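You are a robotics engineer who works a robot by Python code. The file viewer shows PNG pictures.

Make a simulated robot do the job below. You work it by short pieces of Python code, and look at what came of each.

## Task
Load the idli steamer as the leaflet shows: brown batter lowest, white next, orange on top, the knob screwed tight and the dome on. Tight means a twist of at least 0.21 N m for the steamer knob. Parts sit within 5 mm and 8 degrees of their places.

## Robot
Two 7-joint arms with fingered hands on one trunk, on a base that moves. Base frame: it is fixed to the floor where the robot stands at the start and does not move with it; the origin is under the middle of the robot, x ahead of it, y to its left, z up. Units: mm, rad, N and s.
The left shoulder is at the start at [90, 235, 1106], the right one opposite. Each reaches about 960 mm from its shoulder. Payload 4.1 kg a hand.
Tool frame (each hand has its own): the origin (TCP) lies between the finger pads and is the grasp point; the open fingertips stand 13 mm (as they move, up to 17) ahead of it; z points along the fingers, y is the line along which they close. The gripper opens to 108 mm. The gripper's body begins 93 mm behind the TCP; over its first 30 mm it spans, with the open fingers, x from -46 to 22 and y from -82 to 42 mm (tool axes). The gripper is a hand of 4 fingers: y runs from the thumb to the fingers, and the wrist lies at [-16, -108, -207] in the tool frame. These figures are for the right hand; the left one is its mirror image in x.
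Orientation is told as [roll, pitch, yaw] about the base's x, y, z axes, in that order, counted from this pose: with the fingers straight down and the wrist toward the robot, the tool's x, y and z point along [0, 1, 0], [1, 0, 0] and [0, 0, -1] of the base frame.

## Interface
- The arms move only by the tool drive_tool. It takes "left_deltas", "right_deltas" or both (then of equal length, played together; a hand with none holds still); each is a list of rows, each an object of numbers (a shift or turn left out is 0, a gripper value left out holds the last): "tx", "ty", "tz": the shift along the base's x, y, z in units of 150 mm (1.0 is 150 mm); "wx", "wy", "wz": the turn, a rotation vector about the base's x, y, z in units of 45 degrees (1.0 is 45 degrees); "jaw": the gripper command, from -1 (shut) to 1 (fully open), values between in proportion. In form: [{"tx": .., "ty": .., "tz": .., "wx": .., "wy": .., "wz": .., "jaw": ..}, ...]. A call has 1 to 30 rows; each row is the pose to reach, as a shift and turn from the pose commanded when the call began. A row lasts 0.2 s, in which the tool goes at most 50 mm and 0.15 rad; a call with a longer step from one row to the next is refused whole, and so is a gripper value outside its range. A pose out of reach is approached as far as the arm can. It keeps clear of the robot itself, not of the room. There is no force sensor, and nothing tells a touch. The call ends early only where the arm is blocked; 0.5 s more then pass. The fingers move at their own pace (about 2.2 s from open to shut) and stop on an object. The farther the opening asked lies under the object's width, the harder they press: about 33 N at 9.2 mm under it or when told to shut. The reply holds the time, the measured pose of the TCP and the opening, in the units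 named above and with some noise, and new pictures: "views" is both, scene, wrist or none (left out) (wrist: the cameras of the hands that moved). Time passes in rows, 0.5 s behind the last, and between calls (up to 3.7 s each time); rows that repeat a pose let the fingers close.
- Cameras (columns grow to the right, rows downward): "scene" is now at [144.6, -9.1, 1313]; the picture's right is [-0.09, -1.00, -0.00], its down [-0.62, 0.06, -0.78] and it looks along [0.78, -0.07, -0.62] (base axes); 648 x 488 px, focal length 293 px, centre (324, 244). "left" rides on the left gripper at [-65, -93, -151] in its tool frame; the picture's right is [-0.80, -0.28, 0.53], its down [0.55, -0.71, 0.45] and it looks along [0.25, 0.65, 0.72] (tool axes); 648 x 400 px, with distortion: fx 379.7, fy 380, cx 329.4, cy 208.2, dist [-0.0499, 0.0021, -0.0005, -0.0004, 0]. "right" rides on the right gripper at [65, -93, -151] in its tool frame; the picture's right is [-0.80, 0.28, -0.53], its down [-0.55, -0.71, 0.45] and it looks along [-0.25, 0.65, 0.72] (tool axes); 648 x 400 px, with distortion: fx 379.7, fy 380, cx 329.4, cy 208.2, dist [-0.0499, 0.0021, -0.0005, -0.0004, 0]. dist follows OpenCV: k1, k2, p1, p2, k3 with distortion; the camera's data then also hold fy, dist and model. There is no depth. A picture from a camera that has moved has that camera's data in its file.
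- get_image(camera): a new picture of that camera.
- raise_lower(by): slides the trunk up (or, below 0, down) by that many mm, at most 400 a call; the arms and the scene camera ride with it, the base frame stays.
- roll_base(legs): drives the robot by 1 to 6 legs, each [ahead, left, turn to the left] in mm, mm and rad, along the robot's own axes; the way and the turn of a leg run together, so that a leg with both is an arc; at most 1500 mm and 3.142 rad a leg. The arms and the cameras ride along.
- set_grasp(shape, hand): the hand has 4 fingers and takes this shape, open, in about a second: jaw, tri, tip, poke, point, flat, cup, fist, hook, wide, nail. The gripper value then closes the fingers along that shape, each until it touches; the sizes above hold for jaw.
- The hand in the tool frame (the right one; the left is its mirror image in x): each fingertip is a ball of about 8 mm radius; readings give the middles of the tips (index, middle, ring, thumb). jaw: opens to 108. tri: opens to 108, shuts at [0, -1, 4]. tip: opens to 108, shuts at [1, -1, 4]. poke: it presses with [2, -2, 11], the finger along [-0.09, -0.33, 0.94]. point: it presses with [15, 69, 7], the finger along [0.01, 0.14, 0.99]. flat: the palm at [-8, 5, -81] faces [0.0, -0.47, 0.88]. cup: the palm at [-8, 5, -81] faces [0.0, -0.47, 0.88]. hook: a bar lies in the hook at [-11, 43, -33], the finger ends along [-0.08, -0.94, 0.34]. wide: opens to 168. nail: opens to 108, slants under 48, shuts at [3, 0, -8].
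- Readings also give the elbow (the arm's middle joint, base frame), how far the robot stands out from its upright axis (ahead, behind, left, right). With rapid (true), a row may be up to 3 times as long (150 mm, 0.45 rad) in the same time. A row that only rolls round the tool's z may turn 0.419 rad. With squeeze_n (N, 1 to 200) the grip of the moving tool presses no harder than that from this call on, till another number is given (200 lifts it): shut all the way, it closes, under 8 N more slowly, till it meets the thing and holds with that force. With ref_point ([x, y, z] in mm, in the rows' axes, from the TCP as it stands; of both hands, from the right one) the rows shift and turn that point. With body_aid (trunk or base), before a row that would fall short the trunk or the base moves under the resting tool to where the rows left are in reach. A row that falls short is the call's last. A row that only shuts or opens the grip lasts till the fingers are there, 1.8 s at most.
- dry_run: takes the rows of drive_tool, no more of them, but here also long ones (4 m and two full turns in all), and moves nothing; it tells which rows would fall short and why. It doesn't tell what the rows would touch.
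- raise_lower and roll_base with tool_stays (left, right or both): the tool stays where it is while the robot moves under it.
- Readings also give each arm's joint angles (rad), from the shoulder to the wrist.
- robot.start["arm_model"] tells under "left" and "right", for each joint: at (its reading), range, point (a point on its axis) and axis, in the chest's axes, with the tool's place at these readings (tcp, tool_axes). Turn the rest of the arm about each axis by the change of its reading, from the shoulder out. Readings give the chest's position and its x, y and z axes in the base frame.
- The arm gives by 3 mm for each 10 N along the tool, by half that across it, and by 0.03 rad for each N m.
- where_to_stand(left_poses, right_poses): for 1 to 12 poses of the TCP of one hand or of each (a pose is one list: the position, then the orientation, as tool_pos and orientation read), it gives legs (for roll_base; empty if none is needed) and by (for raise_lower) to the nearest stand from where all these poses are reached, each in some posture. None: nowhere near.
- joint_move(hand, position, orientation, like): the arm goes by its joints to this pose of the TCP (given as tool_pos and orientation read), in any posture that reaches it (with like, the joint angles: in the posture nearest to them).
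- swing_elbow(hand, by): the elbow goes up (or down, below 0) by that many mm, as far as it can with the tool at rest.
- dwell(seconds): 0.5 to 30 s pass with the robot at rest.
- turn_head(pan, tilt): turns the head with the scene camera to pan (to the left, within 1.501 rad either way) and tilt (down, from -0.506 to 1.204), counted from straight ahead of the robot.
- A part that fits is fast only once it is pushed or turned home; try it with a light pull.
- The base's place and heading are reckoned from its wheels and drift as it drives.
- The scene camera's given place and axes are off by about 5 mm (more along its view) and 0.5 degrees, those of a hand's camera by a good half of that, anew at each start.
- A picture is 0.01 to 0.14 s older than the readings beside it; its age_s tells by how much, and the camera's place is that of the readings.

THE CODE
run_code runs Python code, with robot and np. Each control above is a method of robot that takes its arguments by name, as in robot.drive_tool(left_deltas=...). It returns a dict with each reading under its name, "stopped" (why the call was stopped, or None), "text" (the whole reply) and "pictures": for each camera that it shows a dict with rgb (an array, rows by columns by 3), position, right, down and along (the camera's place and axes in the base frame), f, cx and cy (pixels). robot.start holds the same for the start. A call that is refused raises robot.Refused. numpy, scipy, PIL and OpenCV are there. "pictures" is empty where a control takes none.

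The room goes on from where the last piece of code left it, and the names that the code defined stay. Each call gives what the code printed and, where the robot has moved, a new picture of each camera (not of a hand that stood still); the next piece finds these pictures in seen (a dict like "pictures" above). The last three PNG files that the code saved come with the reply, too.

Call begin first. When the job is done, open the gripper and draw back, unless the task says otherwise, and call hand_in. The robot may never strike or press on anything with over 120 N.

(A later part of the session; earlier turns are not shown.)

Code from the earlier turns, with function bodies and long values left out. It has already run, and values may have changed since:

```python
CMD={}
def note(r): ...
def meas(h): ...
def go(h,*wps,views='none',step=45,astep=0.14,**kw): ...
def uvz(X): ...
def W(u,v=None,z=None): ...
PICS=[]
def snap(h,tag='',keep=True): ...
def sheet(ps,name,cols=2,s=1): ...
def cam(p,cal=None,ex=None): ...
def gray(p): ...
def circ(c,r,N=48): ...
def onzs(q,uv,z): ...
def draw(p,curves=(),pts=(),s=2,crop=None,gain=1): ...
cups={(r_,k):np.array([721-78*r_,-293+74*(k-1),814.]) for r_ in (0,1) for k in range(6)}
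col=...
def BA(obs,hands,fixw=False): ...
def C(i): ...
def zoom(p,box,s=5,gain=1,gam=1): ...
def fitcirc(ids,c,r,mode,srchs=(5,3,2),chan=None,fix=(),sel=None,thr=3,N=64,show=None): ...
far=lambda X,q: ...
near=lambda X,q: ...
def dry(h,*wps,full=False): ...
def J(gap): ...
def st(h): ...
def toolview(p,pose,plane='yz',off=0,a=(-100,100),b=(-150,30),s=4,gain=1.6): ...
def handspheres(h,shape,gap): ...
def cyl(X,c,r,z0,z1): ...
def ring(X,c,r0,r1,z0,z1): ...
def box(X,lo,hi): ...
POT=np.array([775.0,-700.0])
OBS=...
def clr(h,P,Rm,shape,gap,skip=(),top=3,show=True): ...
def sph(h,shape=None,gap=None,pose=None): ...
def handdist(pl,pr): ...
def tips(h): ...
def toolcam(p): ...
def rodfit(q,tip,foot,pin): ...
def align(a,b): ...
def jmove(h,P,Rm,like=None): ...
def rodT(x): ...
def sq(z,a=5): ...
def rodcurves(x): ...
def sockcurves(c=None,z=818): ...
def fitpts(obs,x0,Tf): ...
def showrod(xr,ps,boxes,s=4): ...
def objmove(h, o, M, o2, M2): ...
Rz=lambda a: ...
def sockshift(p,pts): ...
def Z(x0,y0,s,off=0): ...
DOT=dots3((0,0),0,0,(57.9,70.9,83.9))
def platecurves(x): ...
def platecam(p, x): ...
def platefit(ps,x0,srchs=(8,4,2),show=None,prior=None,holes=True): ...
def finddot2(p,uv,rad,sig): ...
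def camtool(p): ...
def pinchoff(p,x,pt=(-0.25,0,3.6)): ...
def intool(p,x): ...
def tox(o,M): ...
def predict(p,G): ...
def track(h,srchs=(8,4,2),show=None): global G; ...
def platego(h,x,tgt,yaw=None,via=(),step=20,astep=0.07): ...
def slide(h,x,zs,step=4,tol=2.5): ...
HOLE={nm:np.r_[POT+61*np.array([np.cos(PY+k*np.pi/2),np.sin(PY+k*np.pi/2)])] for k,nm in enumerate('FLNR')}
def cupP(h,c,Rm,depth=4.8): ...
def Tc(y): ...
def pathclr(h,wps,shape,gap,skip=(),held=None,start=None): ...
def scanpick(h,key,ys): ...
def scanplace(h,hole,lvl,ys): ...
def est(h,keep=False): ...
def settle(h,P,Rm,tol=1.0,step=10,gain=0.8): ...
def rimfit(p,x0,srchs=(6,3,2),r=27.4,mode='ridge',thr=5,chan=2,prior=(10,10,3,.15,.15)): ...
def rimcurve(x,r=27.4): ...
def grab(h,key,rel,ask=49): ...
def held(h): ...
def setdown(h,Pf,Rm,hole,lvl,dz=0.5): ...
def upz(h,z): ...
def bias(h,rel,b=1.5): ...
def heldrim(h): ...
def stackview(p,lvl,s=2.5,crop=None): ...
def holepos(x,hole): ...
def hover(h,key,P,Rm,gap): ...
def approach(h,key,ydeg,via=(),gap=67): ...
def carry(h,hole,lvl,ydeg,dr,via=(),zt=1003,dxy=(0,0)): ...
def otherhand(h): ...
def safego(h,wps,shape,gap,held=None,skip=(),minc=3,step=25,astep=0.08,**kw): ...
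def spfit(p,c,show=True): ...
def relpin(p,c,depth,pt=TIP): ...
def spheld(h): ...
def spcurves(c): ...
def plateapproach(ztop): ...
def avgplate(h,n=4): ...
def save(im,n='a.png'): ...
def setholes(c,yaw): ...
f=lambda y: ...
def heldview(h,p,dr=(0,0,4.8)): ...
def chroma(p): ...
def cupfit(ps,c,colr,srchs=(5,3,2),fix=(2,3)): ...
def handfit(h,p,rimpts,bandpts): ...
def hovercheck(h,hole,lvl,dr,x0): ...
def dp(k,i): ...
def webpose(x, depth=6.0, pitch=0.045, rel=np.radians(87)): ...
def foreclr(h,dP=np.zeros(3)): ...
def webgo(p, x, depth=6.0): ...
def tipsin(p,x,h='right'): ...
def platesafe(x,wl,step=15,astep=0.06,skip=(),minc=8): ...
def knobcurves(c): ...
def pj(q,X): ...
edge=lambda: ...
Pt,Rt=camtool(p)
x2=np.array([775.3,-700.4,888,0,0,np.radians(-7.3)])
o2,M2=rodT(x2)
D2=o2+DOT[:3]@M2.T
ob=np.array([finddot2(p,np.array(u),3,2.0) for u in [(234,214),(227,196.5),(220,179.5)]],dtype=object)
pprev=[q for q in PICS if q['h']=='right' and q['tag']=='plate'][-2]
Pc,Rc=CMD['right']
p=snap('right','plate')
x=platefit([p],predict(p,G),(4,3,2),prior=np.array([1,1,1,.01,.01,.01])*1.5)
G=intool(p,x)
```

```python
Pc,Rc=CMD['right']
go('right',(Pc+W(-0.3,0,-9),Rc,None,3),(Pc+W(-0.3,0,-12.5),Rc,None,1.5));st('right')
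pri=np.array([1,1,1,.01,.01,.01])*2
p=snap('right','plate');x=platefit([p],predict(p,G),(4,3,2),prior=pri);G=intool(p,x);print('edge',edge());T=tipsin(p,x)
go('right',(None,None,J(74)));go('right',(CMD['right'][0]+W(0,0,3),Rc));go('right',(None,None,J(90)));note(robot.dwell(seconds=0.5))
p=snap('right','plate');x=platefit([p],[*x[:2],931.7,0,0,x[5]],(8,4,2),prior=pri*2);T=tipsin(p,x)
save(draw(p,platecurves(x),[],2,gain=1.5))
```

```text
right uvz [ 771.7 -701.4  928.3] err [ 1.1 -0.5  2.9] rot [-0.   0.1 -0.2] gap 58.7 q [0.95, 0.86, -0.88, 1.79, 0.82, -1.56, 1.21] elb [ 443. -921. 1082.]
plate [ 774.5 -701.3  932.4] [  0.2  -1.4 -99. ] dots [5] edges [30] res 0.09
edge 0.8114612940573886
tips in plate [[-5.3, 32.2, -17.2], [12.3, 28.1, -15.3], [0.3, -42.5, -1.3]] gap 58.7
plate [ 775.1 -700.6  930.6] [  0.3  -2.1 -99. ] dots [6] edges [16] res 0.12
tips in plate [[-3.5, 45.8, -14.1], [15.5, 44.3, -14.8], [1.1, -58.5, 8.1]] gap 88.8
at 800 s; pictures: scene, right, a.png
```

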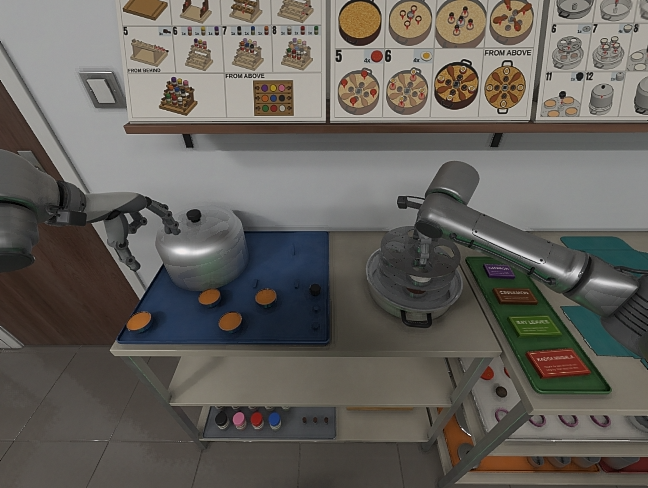

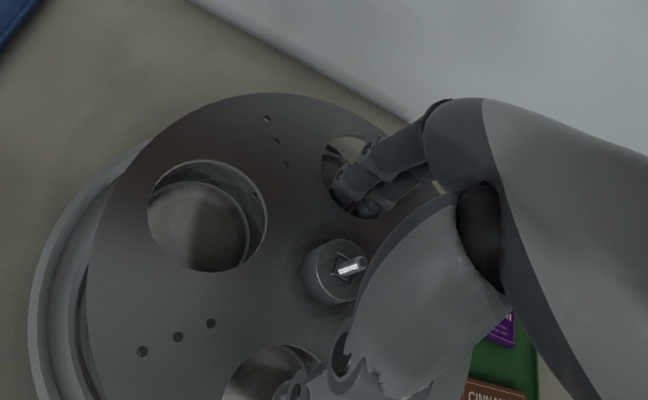

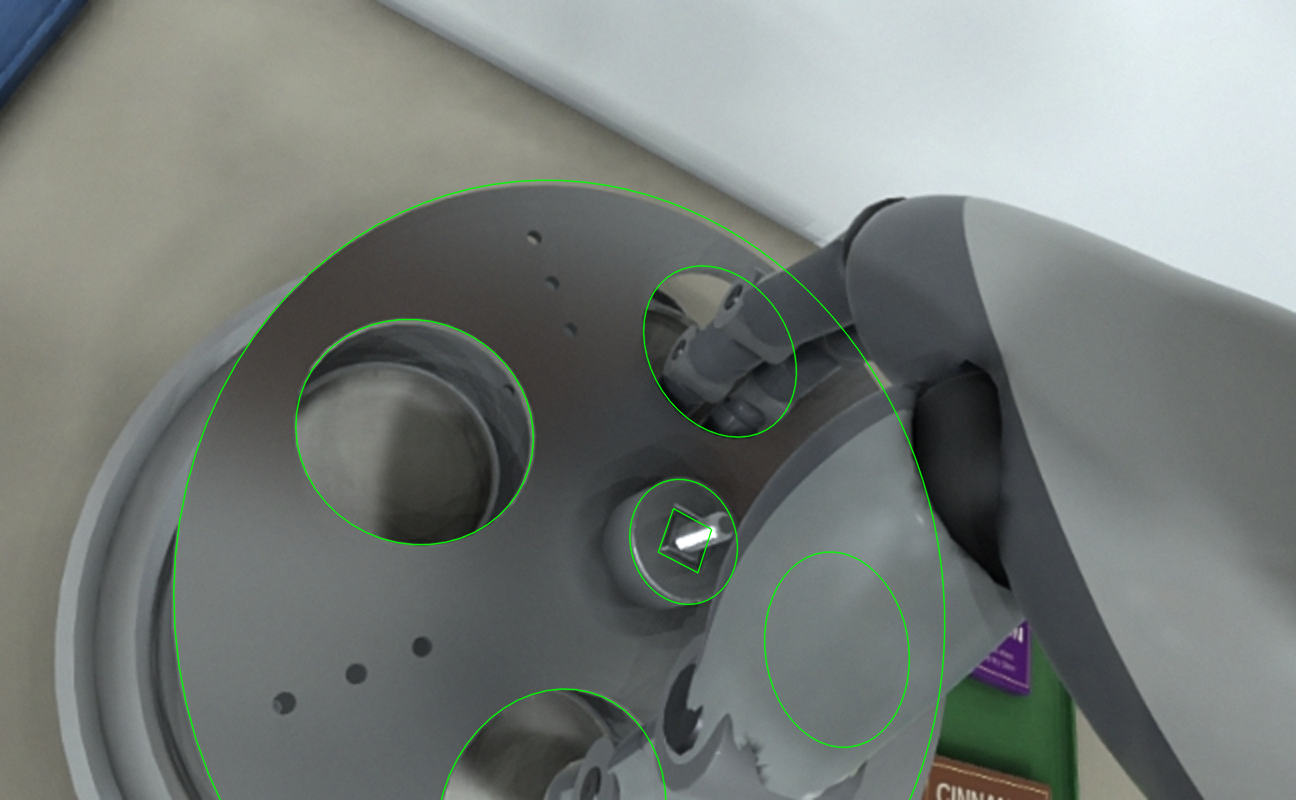

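```python
o,M=rodT(x);Pc,Rc=CMD['right'];d=M@[-6,11,0];d[2]=1.5
go('right',(Pc+W(d),Rc),step=4);p=snap('right','plate');x=platefit([p],x,(6,4,2),prior=pri*2);T=tipsin(p,x)
assert all(np.hypot(t[0],t[1]-61)<15.5 for t in T[:2])
Pc=CMD['right'][0];go('right',(Pc+[0,0,28],Rc,None,4),(Pc+[0,0,70],Rc,None,12));st('right')
p=snap('right','plate');x=platefit([p],x,(8,4,2),show='a.png')
```

```text
plate [ 775.6 -701.4  930.1] [  1.3  -0.8 -99.1] dots [4] edges [26] res 0.09
tips in plate [[-10.0, 57.6, -10.5], [9.0, 56.2, -11.1], [-5.2, -47.2, 9.0]] gap 88.8
right uvz [ 783.7 -697.3 1000.6] err [ 1.4 -0.7  0.7] rot [ 0.   0.1 -0.2] gap 88.8 q [1.06, 0.86, -0.82, 1.77, 0.91, -1.66, 1.18] elb [ 462. -914. 1121.]
plate [ 776.6 -700.9  929.9] [  0.1  -0.4 -99. ] dots [4] edges [37] res 0.06
at 804 s; pictures: scene, right, a.png
```

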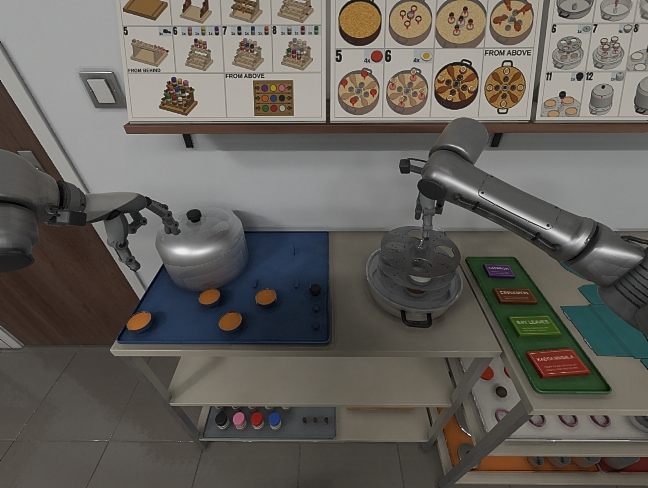

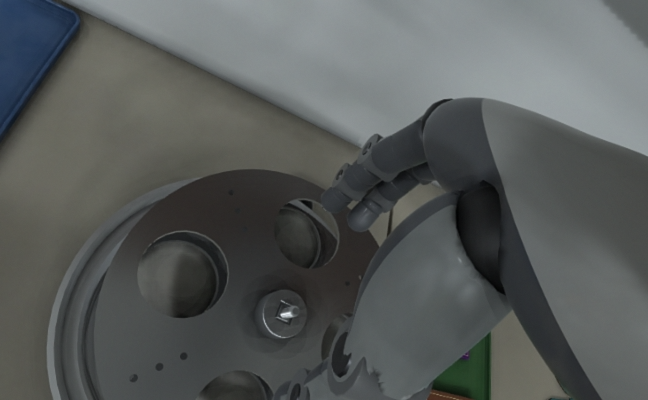

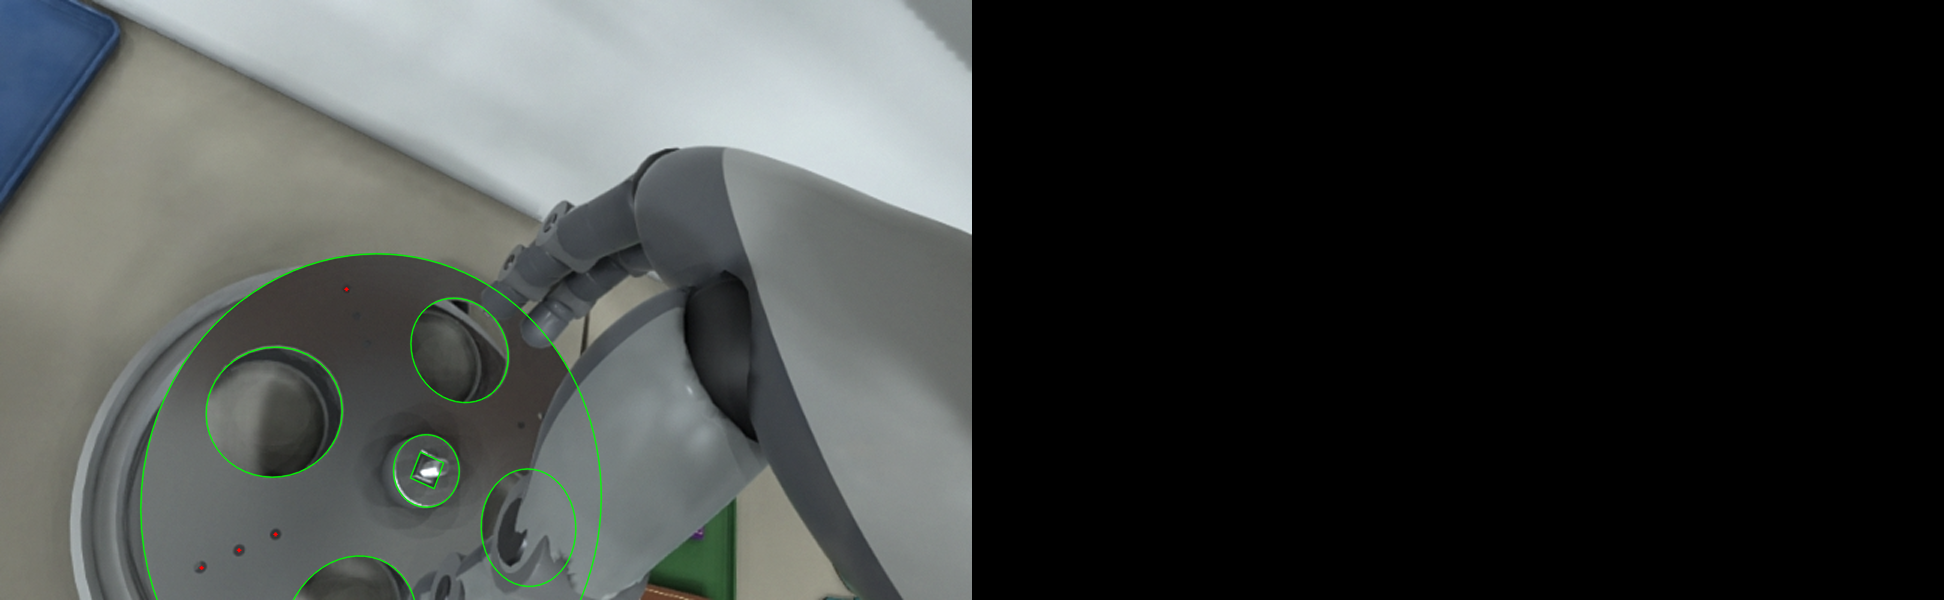

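```python
PLZ=[843.7,887.7,931.0]
setholes((775.6,-700.8),np.radians(-9.0));print(HOLE)
OBS['p3']=lambda X:np.minimum(cyl(X,POT,99,927.5,931.2),cyl(X,POT,14,927.5,946.5))
for k in [(0,1),(1,2)]: print(k,cups[k],col[k]);scanpick('right',k,range(-15,76,15))
for k in [(0,3),(1,5)]: print(k,cups[k],col[k]);scanpick('left',k,range(-75,76,15))
for hl,h,ys in [('F','right',range(-10,46,5)),('R','right',range(-30,31,10)),('N','left',range(-115,-40,10)),('N','right',range(-10,100,15)),('L','left',range(-40,21,10))]:
    print(hl,h);scanplace(h,hl,2,ys)
```

```text
{'F': array([ 835.8, -710.3]), 'L': array([ 785.1, -640.6]), 'N': array([ 715.4, -691.3]), 'R': array([ 766.1, -761. ])}
(0, 1) [ 721.6 -298.7  814.7] o
-15 [('cup12', 40.64254597590801)] 0 [('cup12', 51.04455992566953)] 15 [('cup12', 62.41920297614712)] 30 [('cup12', 73.6653652556115)] 45 [('cup12', 70.9869331181465)] 60 [('cup12', 60.11071041837616)] 75 [('cup12', 49.13539987726549)] 
(1, 2) [ 644.4 -222.1  814.7] o
-15 [('cup01', 26.16602627799579)] 0 [('cup01', 36.50398090835695)] 15 [('cup03', 29.135482018830082)] 30 [('cup03', 25.376372948443468)] 45 [('cup03', 21.854532464615712)] 60 [('cup03', 21.345979100934596)] 75 [('cup03', 27.321365997378862)] 
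(0, 3) [ 723.3 -147.   814.7] o
-75 [('dome', 3.949647490137309)] -60 [('dome', 0.9475957865540039)] -45 [('dome', -2.669281891465701)] -30 [('dome', -2.845600657210909)] -15 [('dome', -12.50662516456552)] 0 [('dome', -19.532313514244848)] 15 [('dome', -20.247813321714077)] 30 [('dome', -14.488790006797856)] 45 [('dome', -7.510856332101184)] 60 [('dome', -0.44804005224072796)] 75 [('dome', 10.038240403801993)] 
(1, 5) [647.1   5.7 814.7] o
-75 [('cup03', 79.80372270510595)] -60 [('dome', 77.08557922855714)] -45 [('dome', 69.61682994657737)] -30 [('dome', 67.38110277536039)] -15 [('dome', 70.70464132748673)] 0 [('dome', 79.10674801140824)] 15 [('dome', 84.36354239019086)] 30 [('dome', 93.13410881367828)] 45 [('dome', 104.5505954283277)] 60 [('dome', 85.89474725554273)] 75 [('dome', 57.081123236427274)] 
F right
-10 ('rod', 3.3) -5 ('rod', 5.1) 0 ('rod', 7.5) 5 ('rod', 10.3) 10 ('s2', 13.5) 15 ('s2', 16.2) 20 ('s2', 19.3) 25 ('s2', 22.4) 30 ('s2', 25.7) 35 ('shelf', 23.1) 40 ('shelf', 18.6) 45 ('shelf', 13.0) 
R right
-30 ('c1R', 33.7) -20 ('c1R', 33.7) -10 ('c1R', 33.7) 0 ('c1R', 33.7) 10 ('c1R', 33.7) 20 ('s2', 27.3) 30 ('s2', 20.7) 
N left
-115 ('shelf', 10.2) -105 ('shelf', 27.6) -95 ('rod', 29.0) -85 ('rod', 26.6) -75 ('rod', 23.0) -65 ('rod', 20.7) -55 ('s2', 17.0) -45 ('s2', 11.5) 
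N right
-10 ('rod', 1.2) 5 ('rod', -5.4) 20 ('rod', 4.9) 35 ('s2', 15.1) 50 ('rod', 20.9) 65 ('rod', 25.4) 80 ('rod', 29.3) 95 ('rod', 30.5) 
L left
-40 ('s2', 25.0) -30 ('s2', 31.8) -20 ('c1L', 33.4) -10 ('c1L', 33.4) 0 ('c1L', 33.4) 10 ('c1L', 33.4) 20 ('c1L', 33.4)
at 804 s; pictures: none, as the robot has not moved
```

```python
key=(0,1);h='right'
P,Rm,off,p,c,rel=approach(h,key,30,via=[(W(760,-640,1020),Tc(np.radians(10))),(W(720,-480,1010),Tc(np.radians(30)))])
print(c);save(draw(p,[circ(c[:3],27.4)],[],2.4,(150,120,470,400),gain=1.3))
```

```text
path clr [('rod', 40.7), ('p3', 46.4), ('s2', 62.8)]
every row is in reach
right uvz [ 720.6 -298.3  962.3] err [-0.6 -0.  -1.3] rot [-0.1  0.3 -0.2] gap 65.6 q [1.22, 0.25, -1.1, 1.64, 0.68, -1.38, 0.99] elb [ 523. -683. 1089.]
path clr [('cup01', 25.0), ('floor', 51.2), ('cup12', 79.2)]
every row is in reach
[ 722.3 -298.3  814.7   27.4] n [23] med res 0.12
cup from pinch [ -0.4   0.7 -36.1] cmd offset [ 1.3 -1.3 -1.4]
[ 722.3 -298.3  814.7   27.4]
at 814 s; pictures: scene, right, a.png
```

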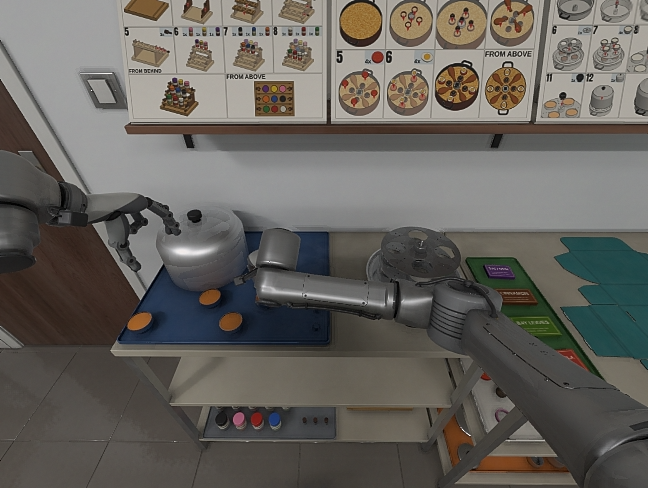

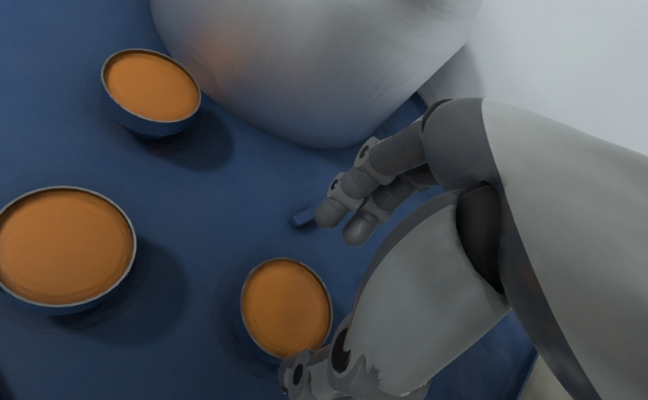

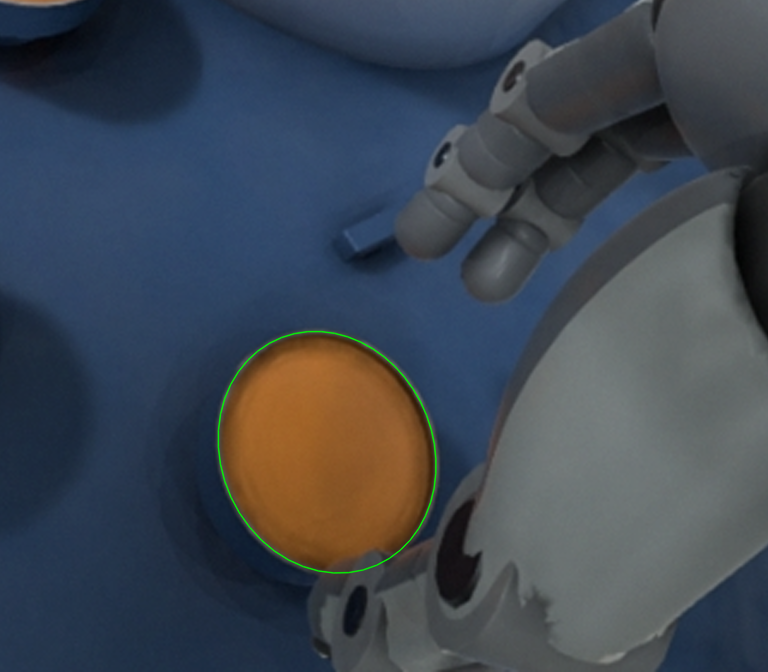

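```python
p0,p,x,e,dr=grab(h,key,bias(h,rel,1.2));print(x,dr)
sheet(heldview(h,p),'a.png')
```

```text
gap 48.4 [[9.8, 32.2, 3.8], [-9.0, 33.5, 4.3], [-27.0, -9.2, -64.9], [-2.4, -32.2, 2.8]]
rim [ 723.3 -298.4  869.1] tilt [-1.1  0.4] n 16 res 0.04
   rim from pinch [1.2 0.4 4.9] gap 50.5
[ 723.3 -298.4  869.1   -0.     0. ] [1.2 0.4 4.9]
at 819 s; pictures: scene, right, a.png
```

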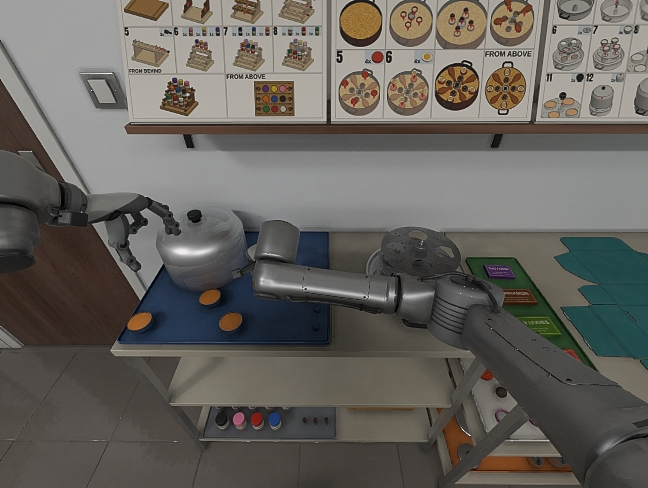

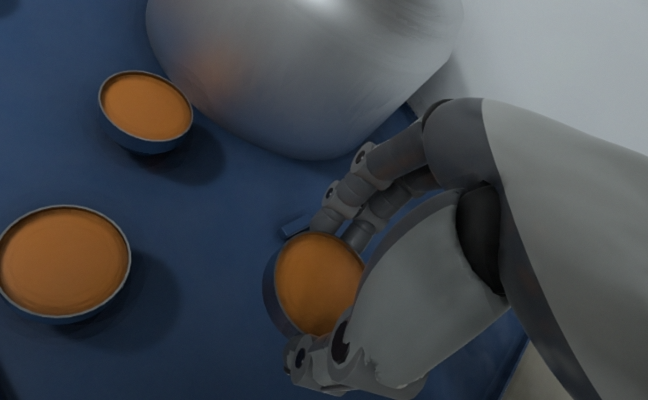

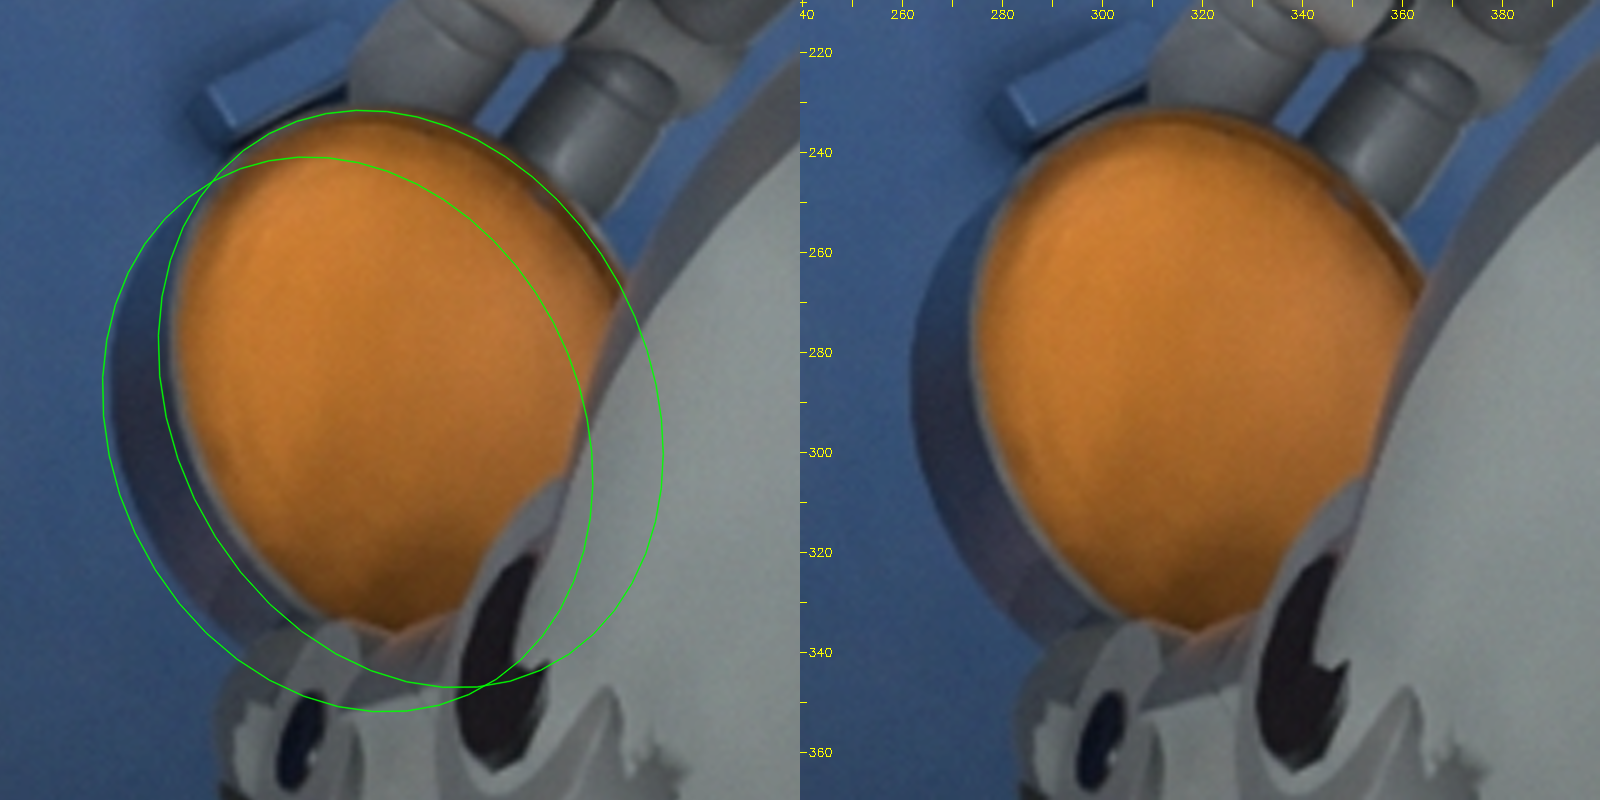

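```python
R0c=CMD[h][1]
Pf,Rm=carry('right','F',2,28,dr,via=[upz('right',970),(W(760,-520,1003),Tc(np.radians(28)))],zt=1000)
drn=uvz(Rm@(R0c.T@W(dr)))
p,x,d=hovercheck('right','F',2,drn,[*POT,931,0,0,np.radians(-9)])
```

```text
path clr [('rod', 28.2), ('shelf', 41.4), ('s2', 48.8)]
every row is in reach
right uvz [ 835.4 -711.8 1001.5] err [ 1.1 -1.6  1.5] rot [ 0.1  0.  -0.5] gap 48.6 q [1.04, 0.94, -0.79, 1.62, 1.16, -1.15, 0.33] elb [ 445. -939. 1133.]
path clr [('rod', 29.1), ('s2', 32.9), ('c1F', 40.8)]
every row is in reach
plate [ 774.6 -699.4  932.2] [-0.1 -0.1 -9.3] dots [4] edges [50] res 0.08
cup [ 834.4 -709.4  972.1] hole [ 834.8 -709.3  932.3] hole-cup [  0.3   0.1 -39.8]
at 827 s; pictures: scene, right, a.png
```

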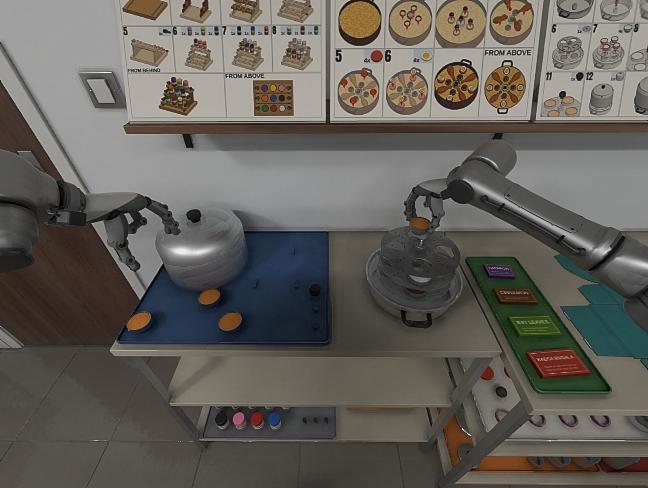

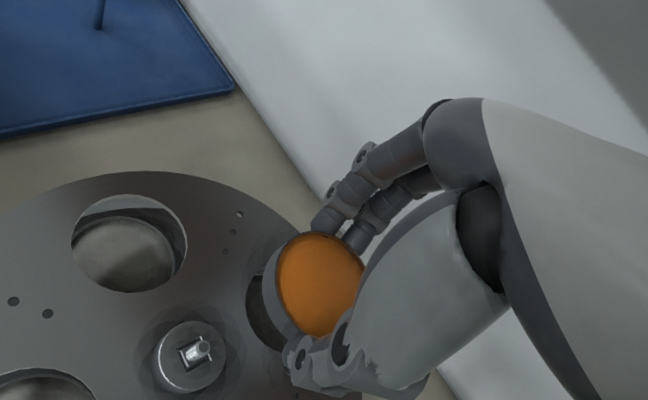

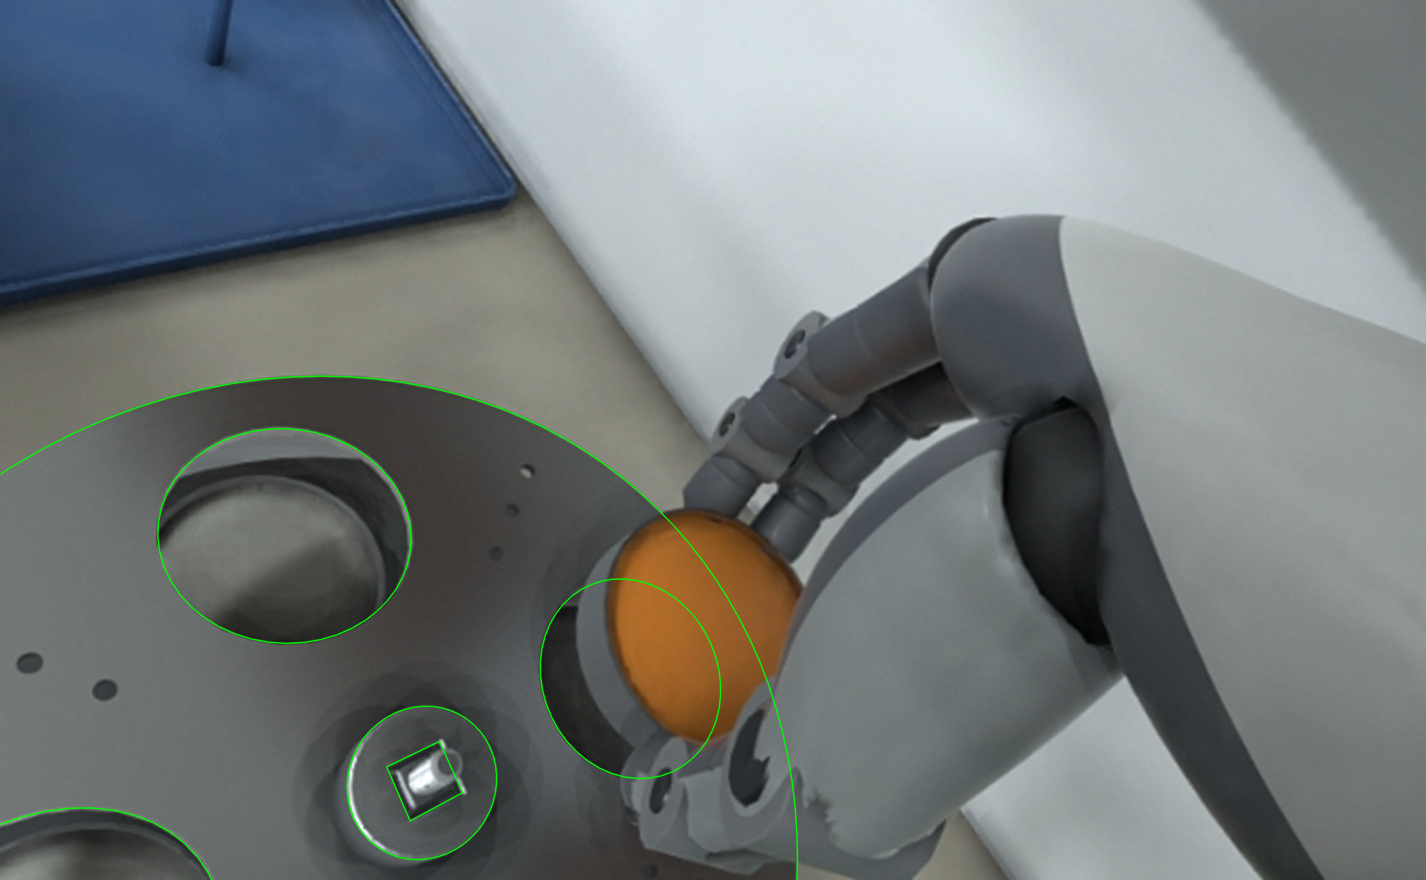

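```python
ims=setdown('right',Pf,Rm,'F',2,dz=0.5);sheet(ims,'a.png',3)
p=PICS[-1];x=platefit([p],x,(8,4,2));xpl=x
```

```text
err [ 1.  -1.1  1.8]
plate [ 777.5 -700.1  932.1] [ 0.2  3.5 -8.5] dots [5] edges [35] res 0.09
at 833 s; pictures: scene, right, a.png
```

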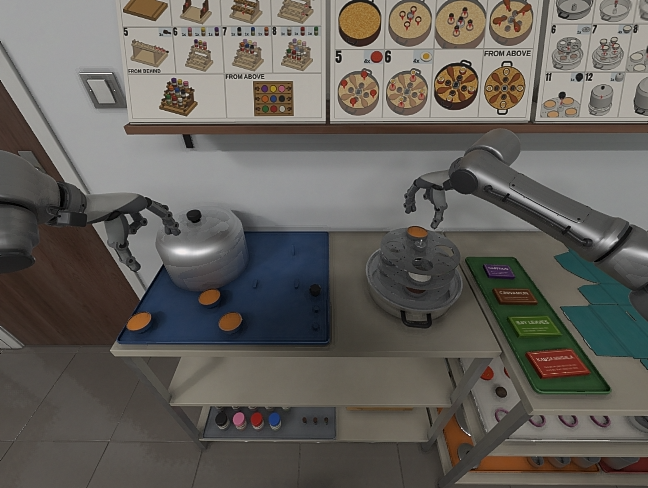

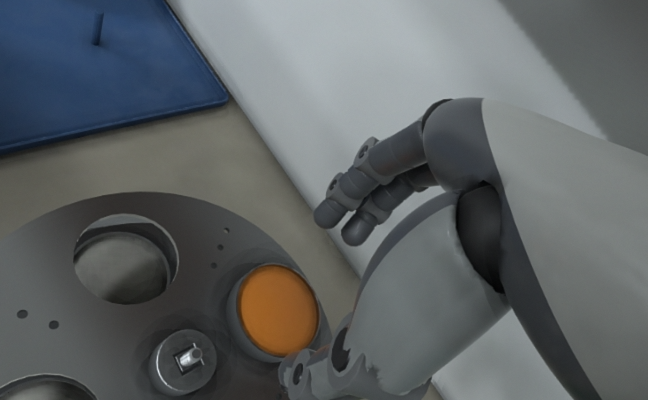

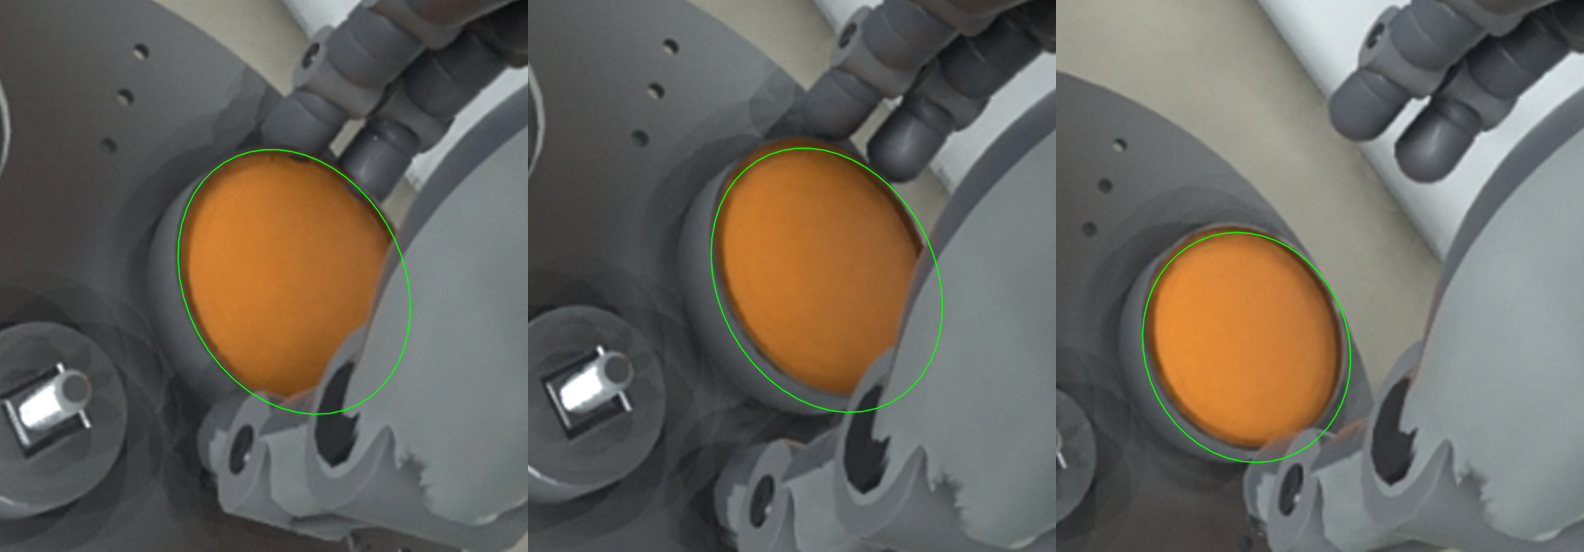

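```python
key=(1,2);h='right'
P,Rm,off,p,c,rel=approach(h,key,20,via=[upz(h,1008),(W(740,-560,1015),Tc(np.radians(25))),(W(680,-400,1000),Tc(np.radians(20)))])
print(c);i1=draw(p,[circ(c[:3],27.4)],[],2.4,(150,120,470,400),gain=1.3);save(i1)
assert np.linalg.norm(c[:2]-cups[key][:2])<3.5
p0,p,x,e,dr=grab(h,key,bias(h,rel,1.2));print(x,dr)
sheet(heldview(h,p),'b.png')
```

```text
path clr [('hand', 30.8), ('rod', 33.7), ('shelf', 39.5)]
every row is in reach
right uvz [ 645.9 -224.8  965.8] err [ 1.7 -3.1  2.2] rot [ 0.3  0.3 -0.1] gap 65.9 q [1.28, 0.07, -1.18, 1.66, 0.59, -1.59, 1.33] elb [ 516. -612. 1087.]
path clr [('cup12', 25.0), ('hand', 33.6), ('cup03', 42.0)]
every row is in reach
[ 644.5 -220.8  814.7   27.4] n [24] med res 0.01
cup from pinch [ -0.4   1.3 -35.7] cmd offset [-0.6 -1.6 -2.2]
[ 644.5 -220.8  814.7   27.4]
gap 49.0 [[10.2, 31.5, 3.8], [-9.9, 32.4, 4.8], [-26.8, -8.2, -65.3], [-3.1, -32.0, 2.8]]
few pts
   rim from pinch [0.9 0.7 4.9] gap 49.4
[ 642.5 -220.1  867.     0.    -0. ] [0.9 0.7 4.9]
at 848 s; pictures: scene, right, a.png, b.png
```

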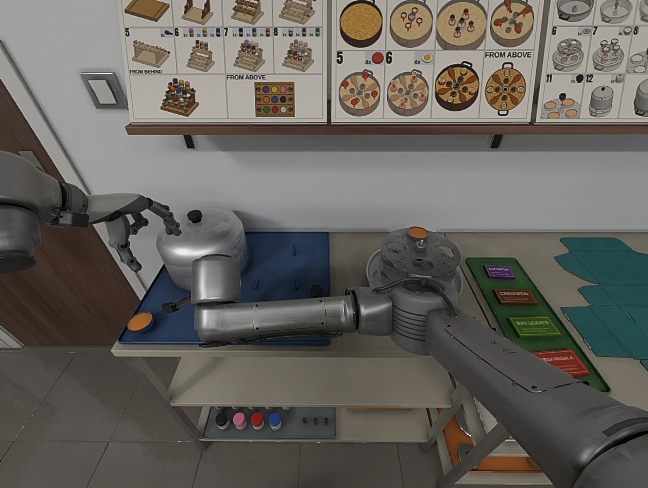

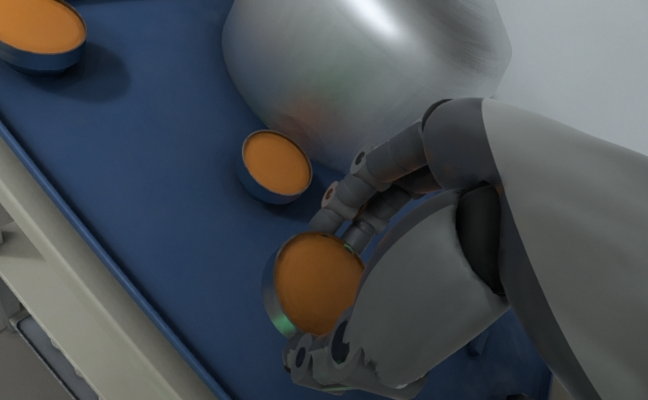

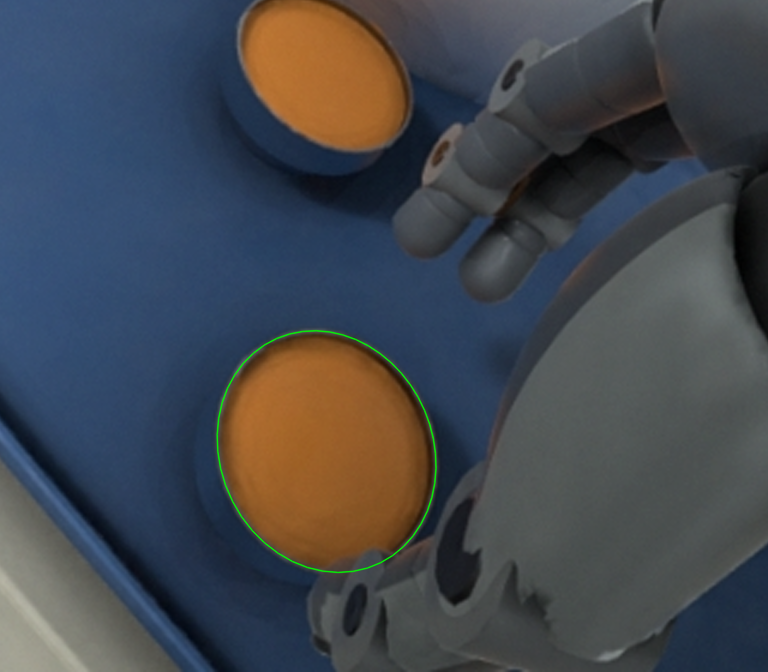

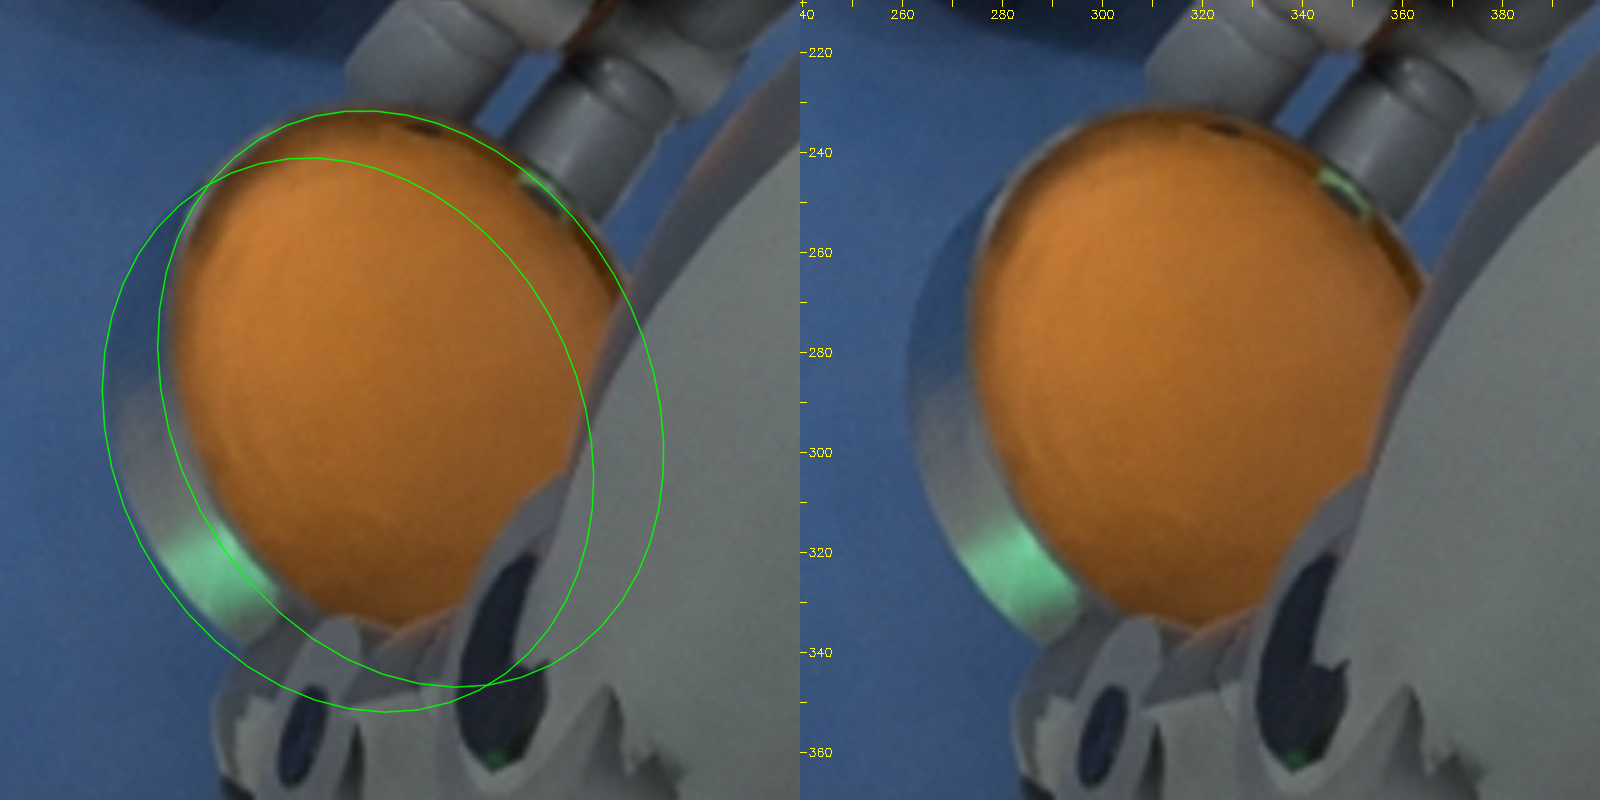

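```python
R0c=CMD[h][1]
Pf,Rm=carry('right','R',2,-5,dr,via=[(W(650,-300,940),R0c),(W(660,-520,1005),Tc(np.radians(10))),(W(690,-720,1005),Tc(np.radians(-5)))],zt=1003)
drn=uvz(Rm@(R0c.T@W(dr)))
p,x,d=hovercheck('right','R',2,drn,xpl)
```

```text
path clr [('rod', 39.3), ('c2F', 52.2), ('s2', 55.2)]
every row is in reach
right uvz [ 765.4 -761.3 1004.5] err [ 0.5 -0.5  1.5] rot [ 0.3 -0.  -0.4] gap 50.0 q [0.9, 1.07, -0.77, 1.96, 0.82, -1.41, 1.06] elb [ 399. -983. 1124.]
path clr [('c2F', 29.3), ('rod', 30.2), ('s2', 33.9)]
every row is in reach
plate [ 778.1 -700.4  932.6] [ 0.3  3.7 -8.2] dots [8] edges [61] res 0.15
cup [ 766.2 -760.8  971.6] hole [ 769.5 -760.8  932.8] hole-cup [  3.3   0.1 -38.8]
at 858 s; pictures: scene, right, a.png
```

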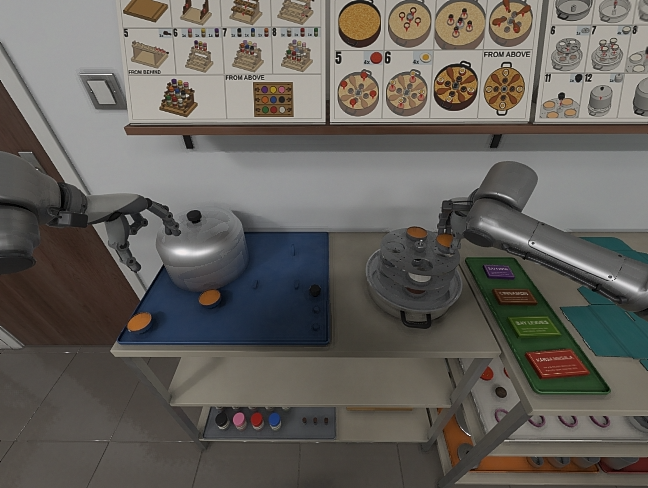

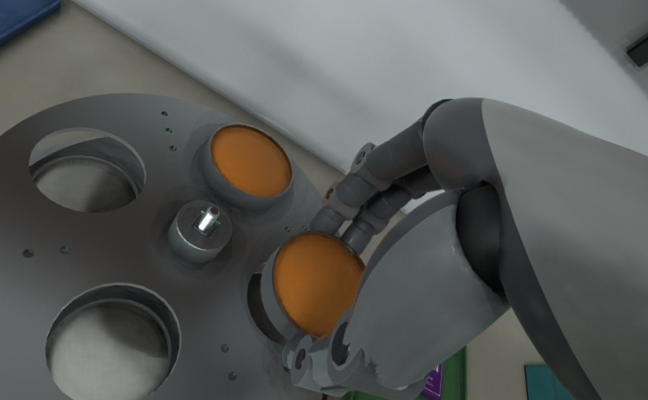

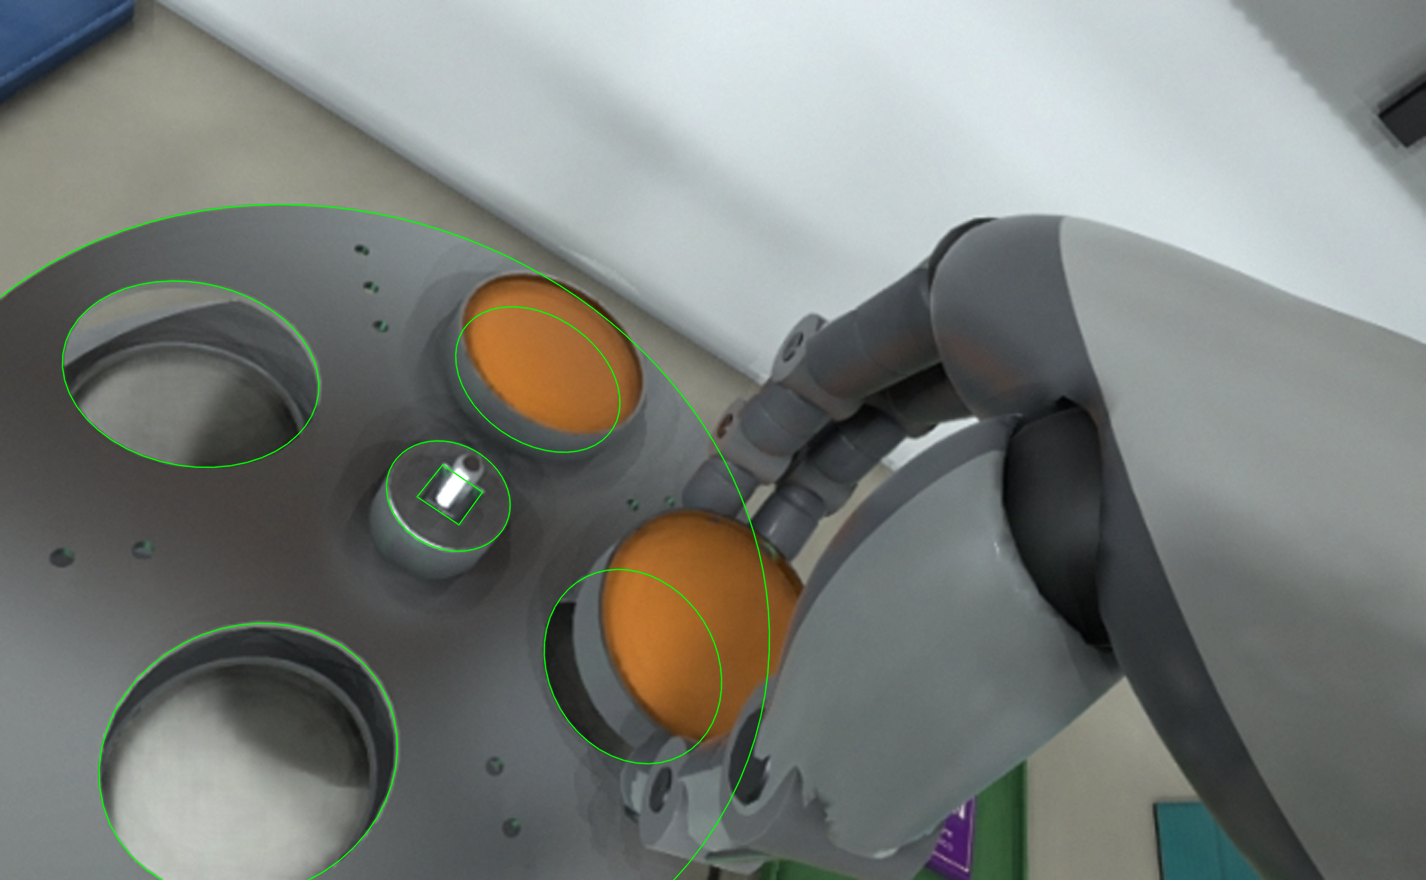

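```python
Pf=Pf+W(d[0]*0.95,d[1]*0.9-0.3,0)
ims=setdown('right',Pf,Rm,'R',2,dz=0.5);sheet(ims,'a.png',3)
p=PICS[-1];x=platefit([p],x,(8,4,2));xpl=x
scanpick('left',(0,3),range(-110,-60,10));scanpick('left',(0,3),range(70,111,10));scanpick('right',(0,3),range(50,121,10));scanpick('right',(0,3),range(-90,-19,10))
```

```text
err [ 1.  -0.5  1.8]
plate [ 778.4 -701.   932. ] [ 3.5  3.6 -7.7] dots [9] edges [47] res 0.11
-110 [('dome', -14.803598894034263)] -100 [('dome', -11.094614520344624)] -90 [('dome', -3.780679339689124)] -80 [('dome', 2.55085401426102)] -70 [('dome', 4.04708604988393)] 
70 [('dome', 6.24480243987729)] 80 [('dome', 14.062834536993662)] 90 [('dome', 21.538157228789228)] 100 [('dome', 18.95324856545693)] 110 [('dome', 5.002409754183262)] 
50 [('dome', -12.976531221847281)] 60 [('dome', -5.612771961844189)] 70 [('dome', -3.156781088201299)] 80 [('dome', -2.7598222473886977)] 90 [('dome', -0.8177803183133534)] 100 [('dome', 2.5465842565487975)] 110 [('dome', 4.0399322985471)] 120 [('dome', 0.3395032564253171)] 
-90 [('dome', -0.33949427782783914)] -80 [('dome', 0.3903694983961188)] -70 [('dome', 10.361627586446318)] -60 [('dome', 23.85819226125382)] -50 [('dome', 18.79234350031254)] -40 [('dome', 10.613170922112047)] -30 [('dome', 3.226293329282086)] -20 [('dome', -2.8633160733350564)]
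at 864 s; pictures: scene, right, a.png
```

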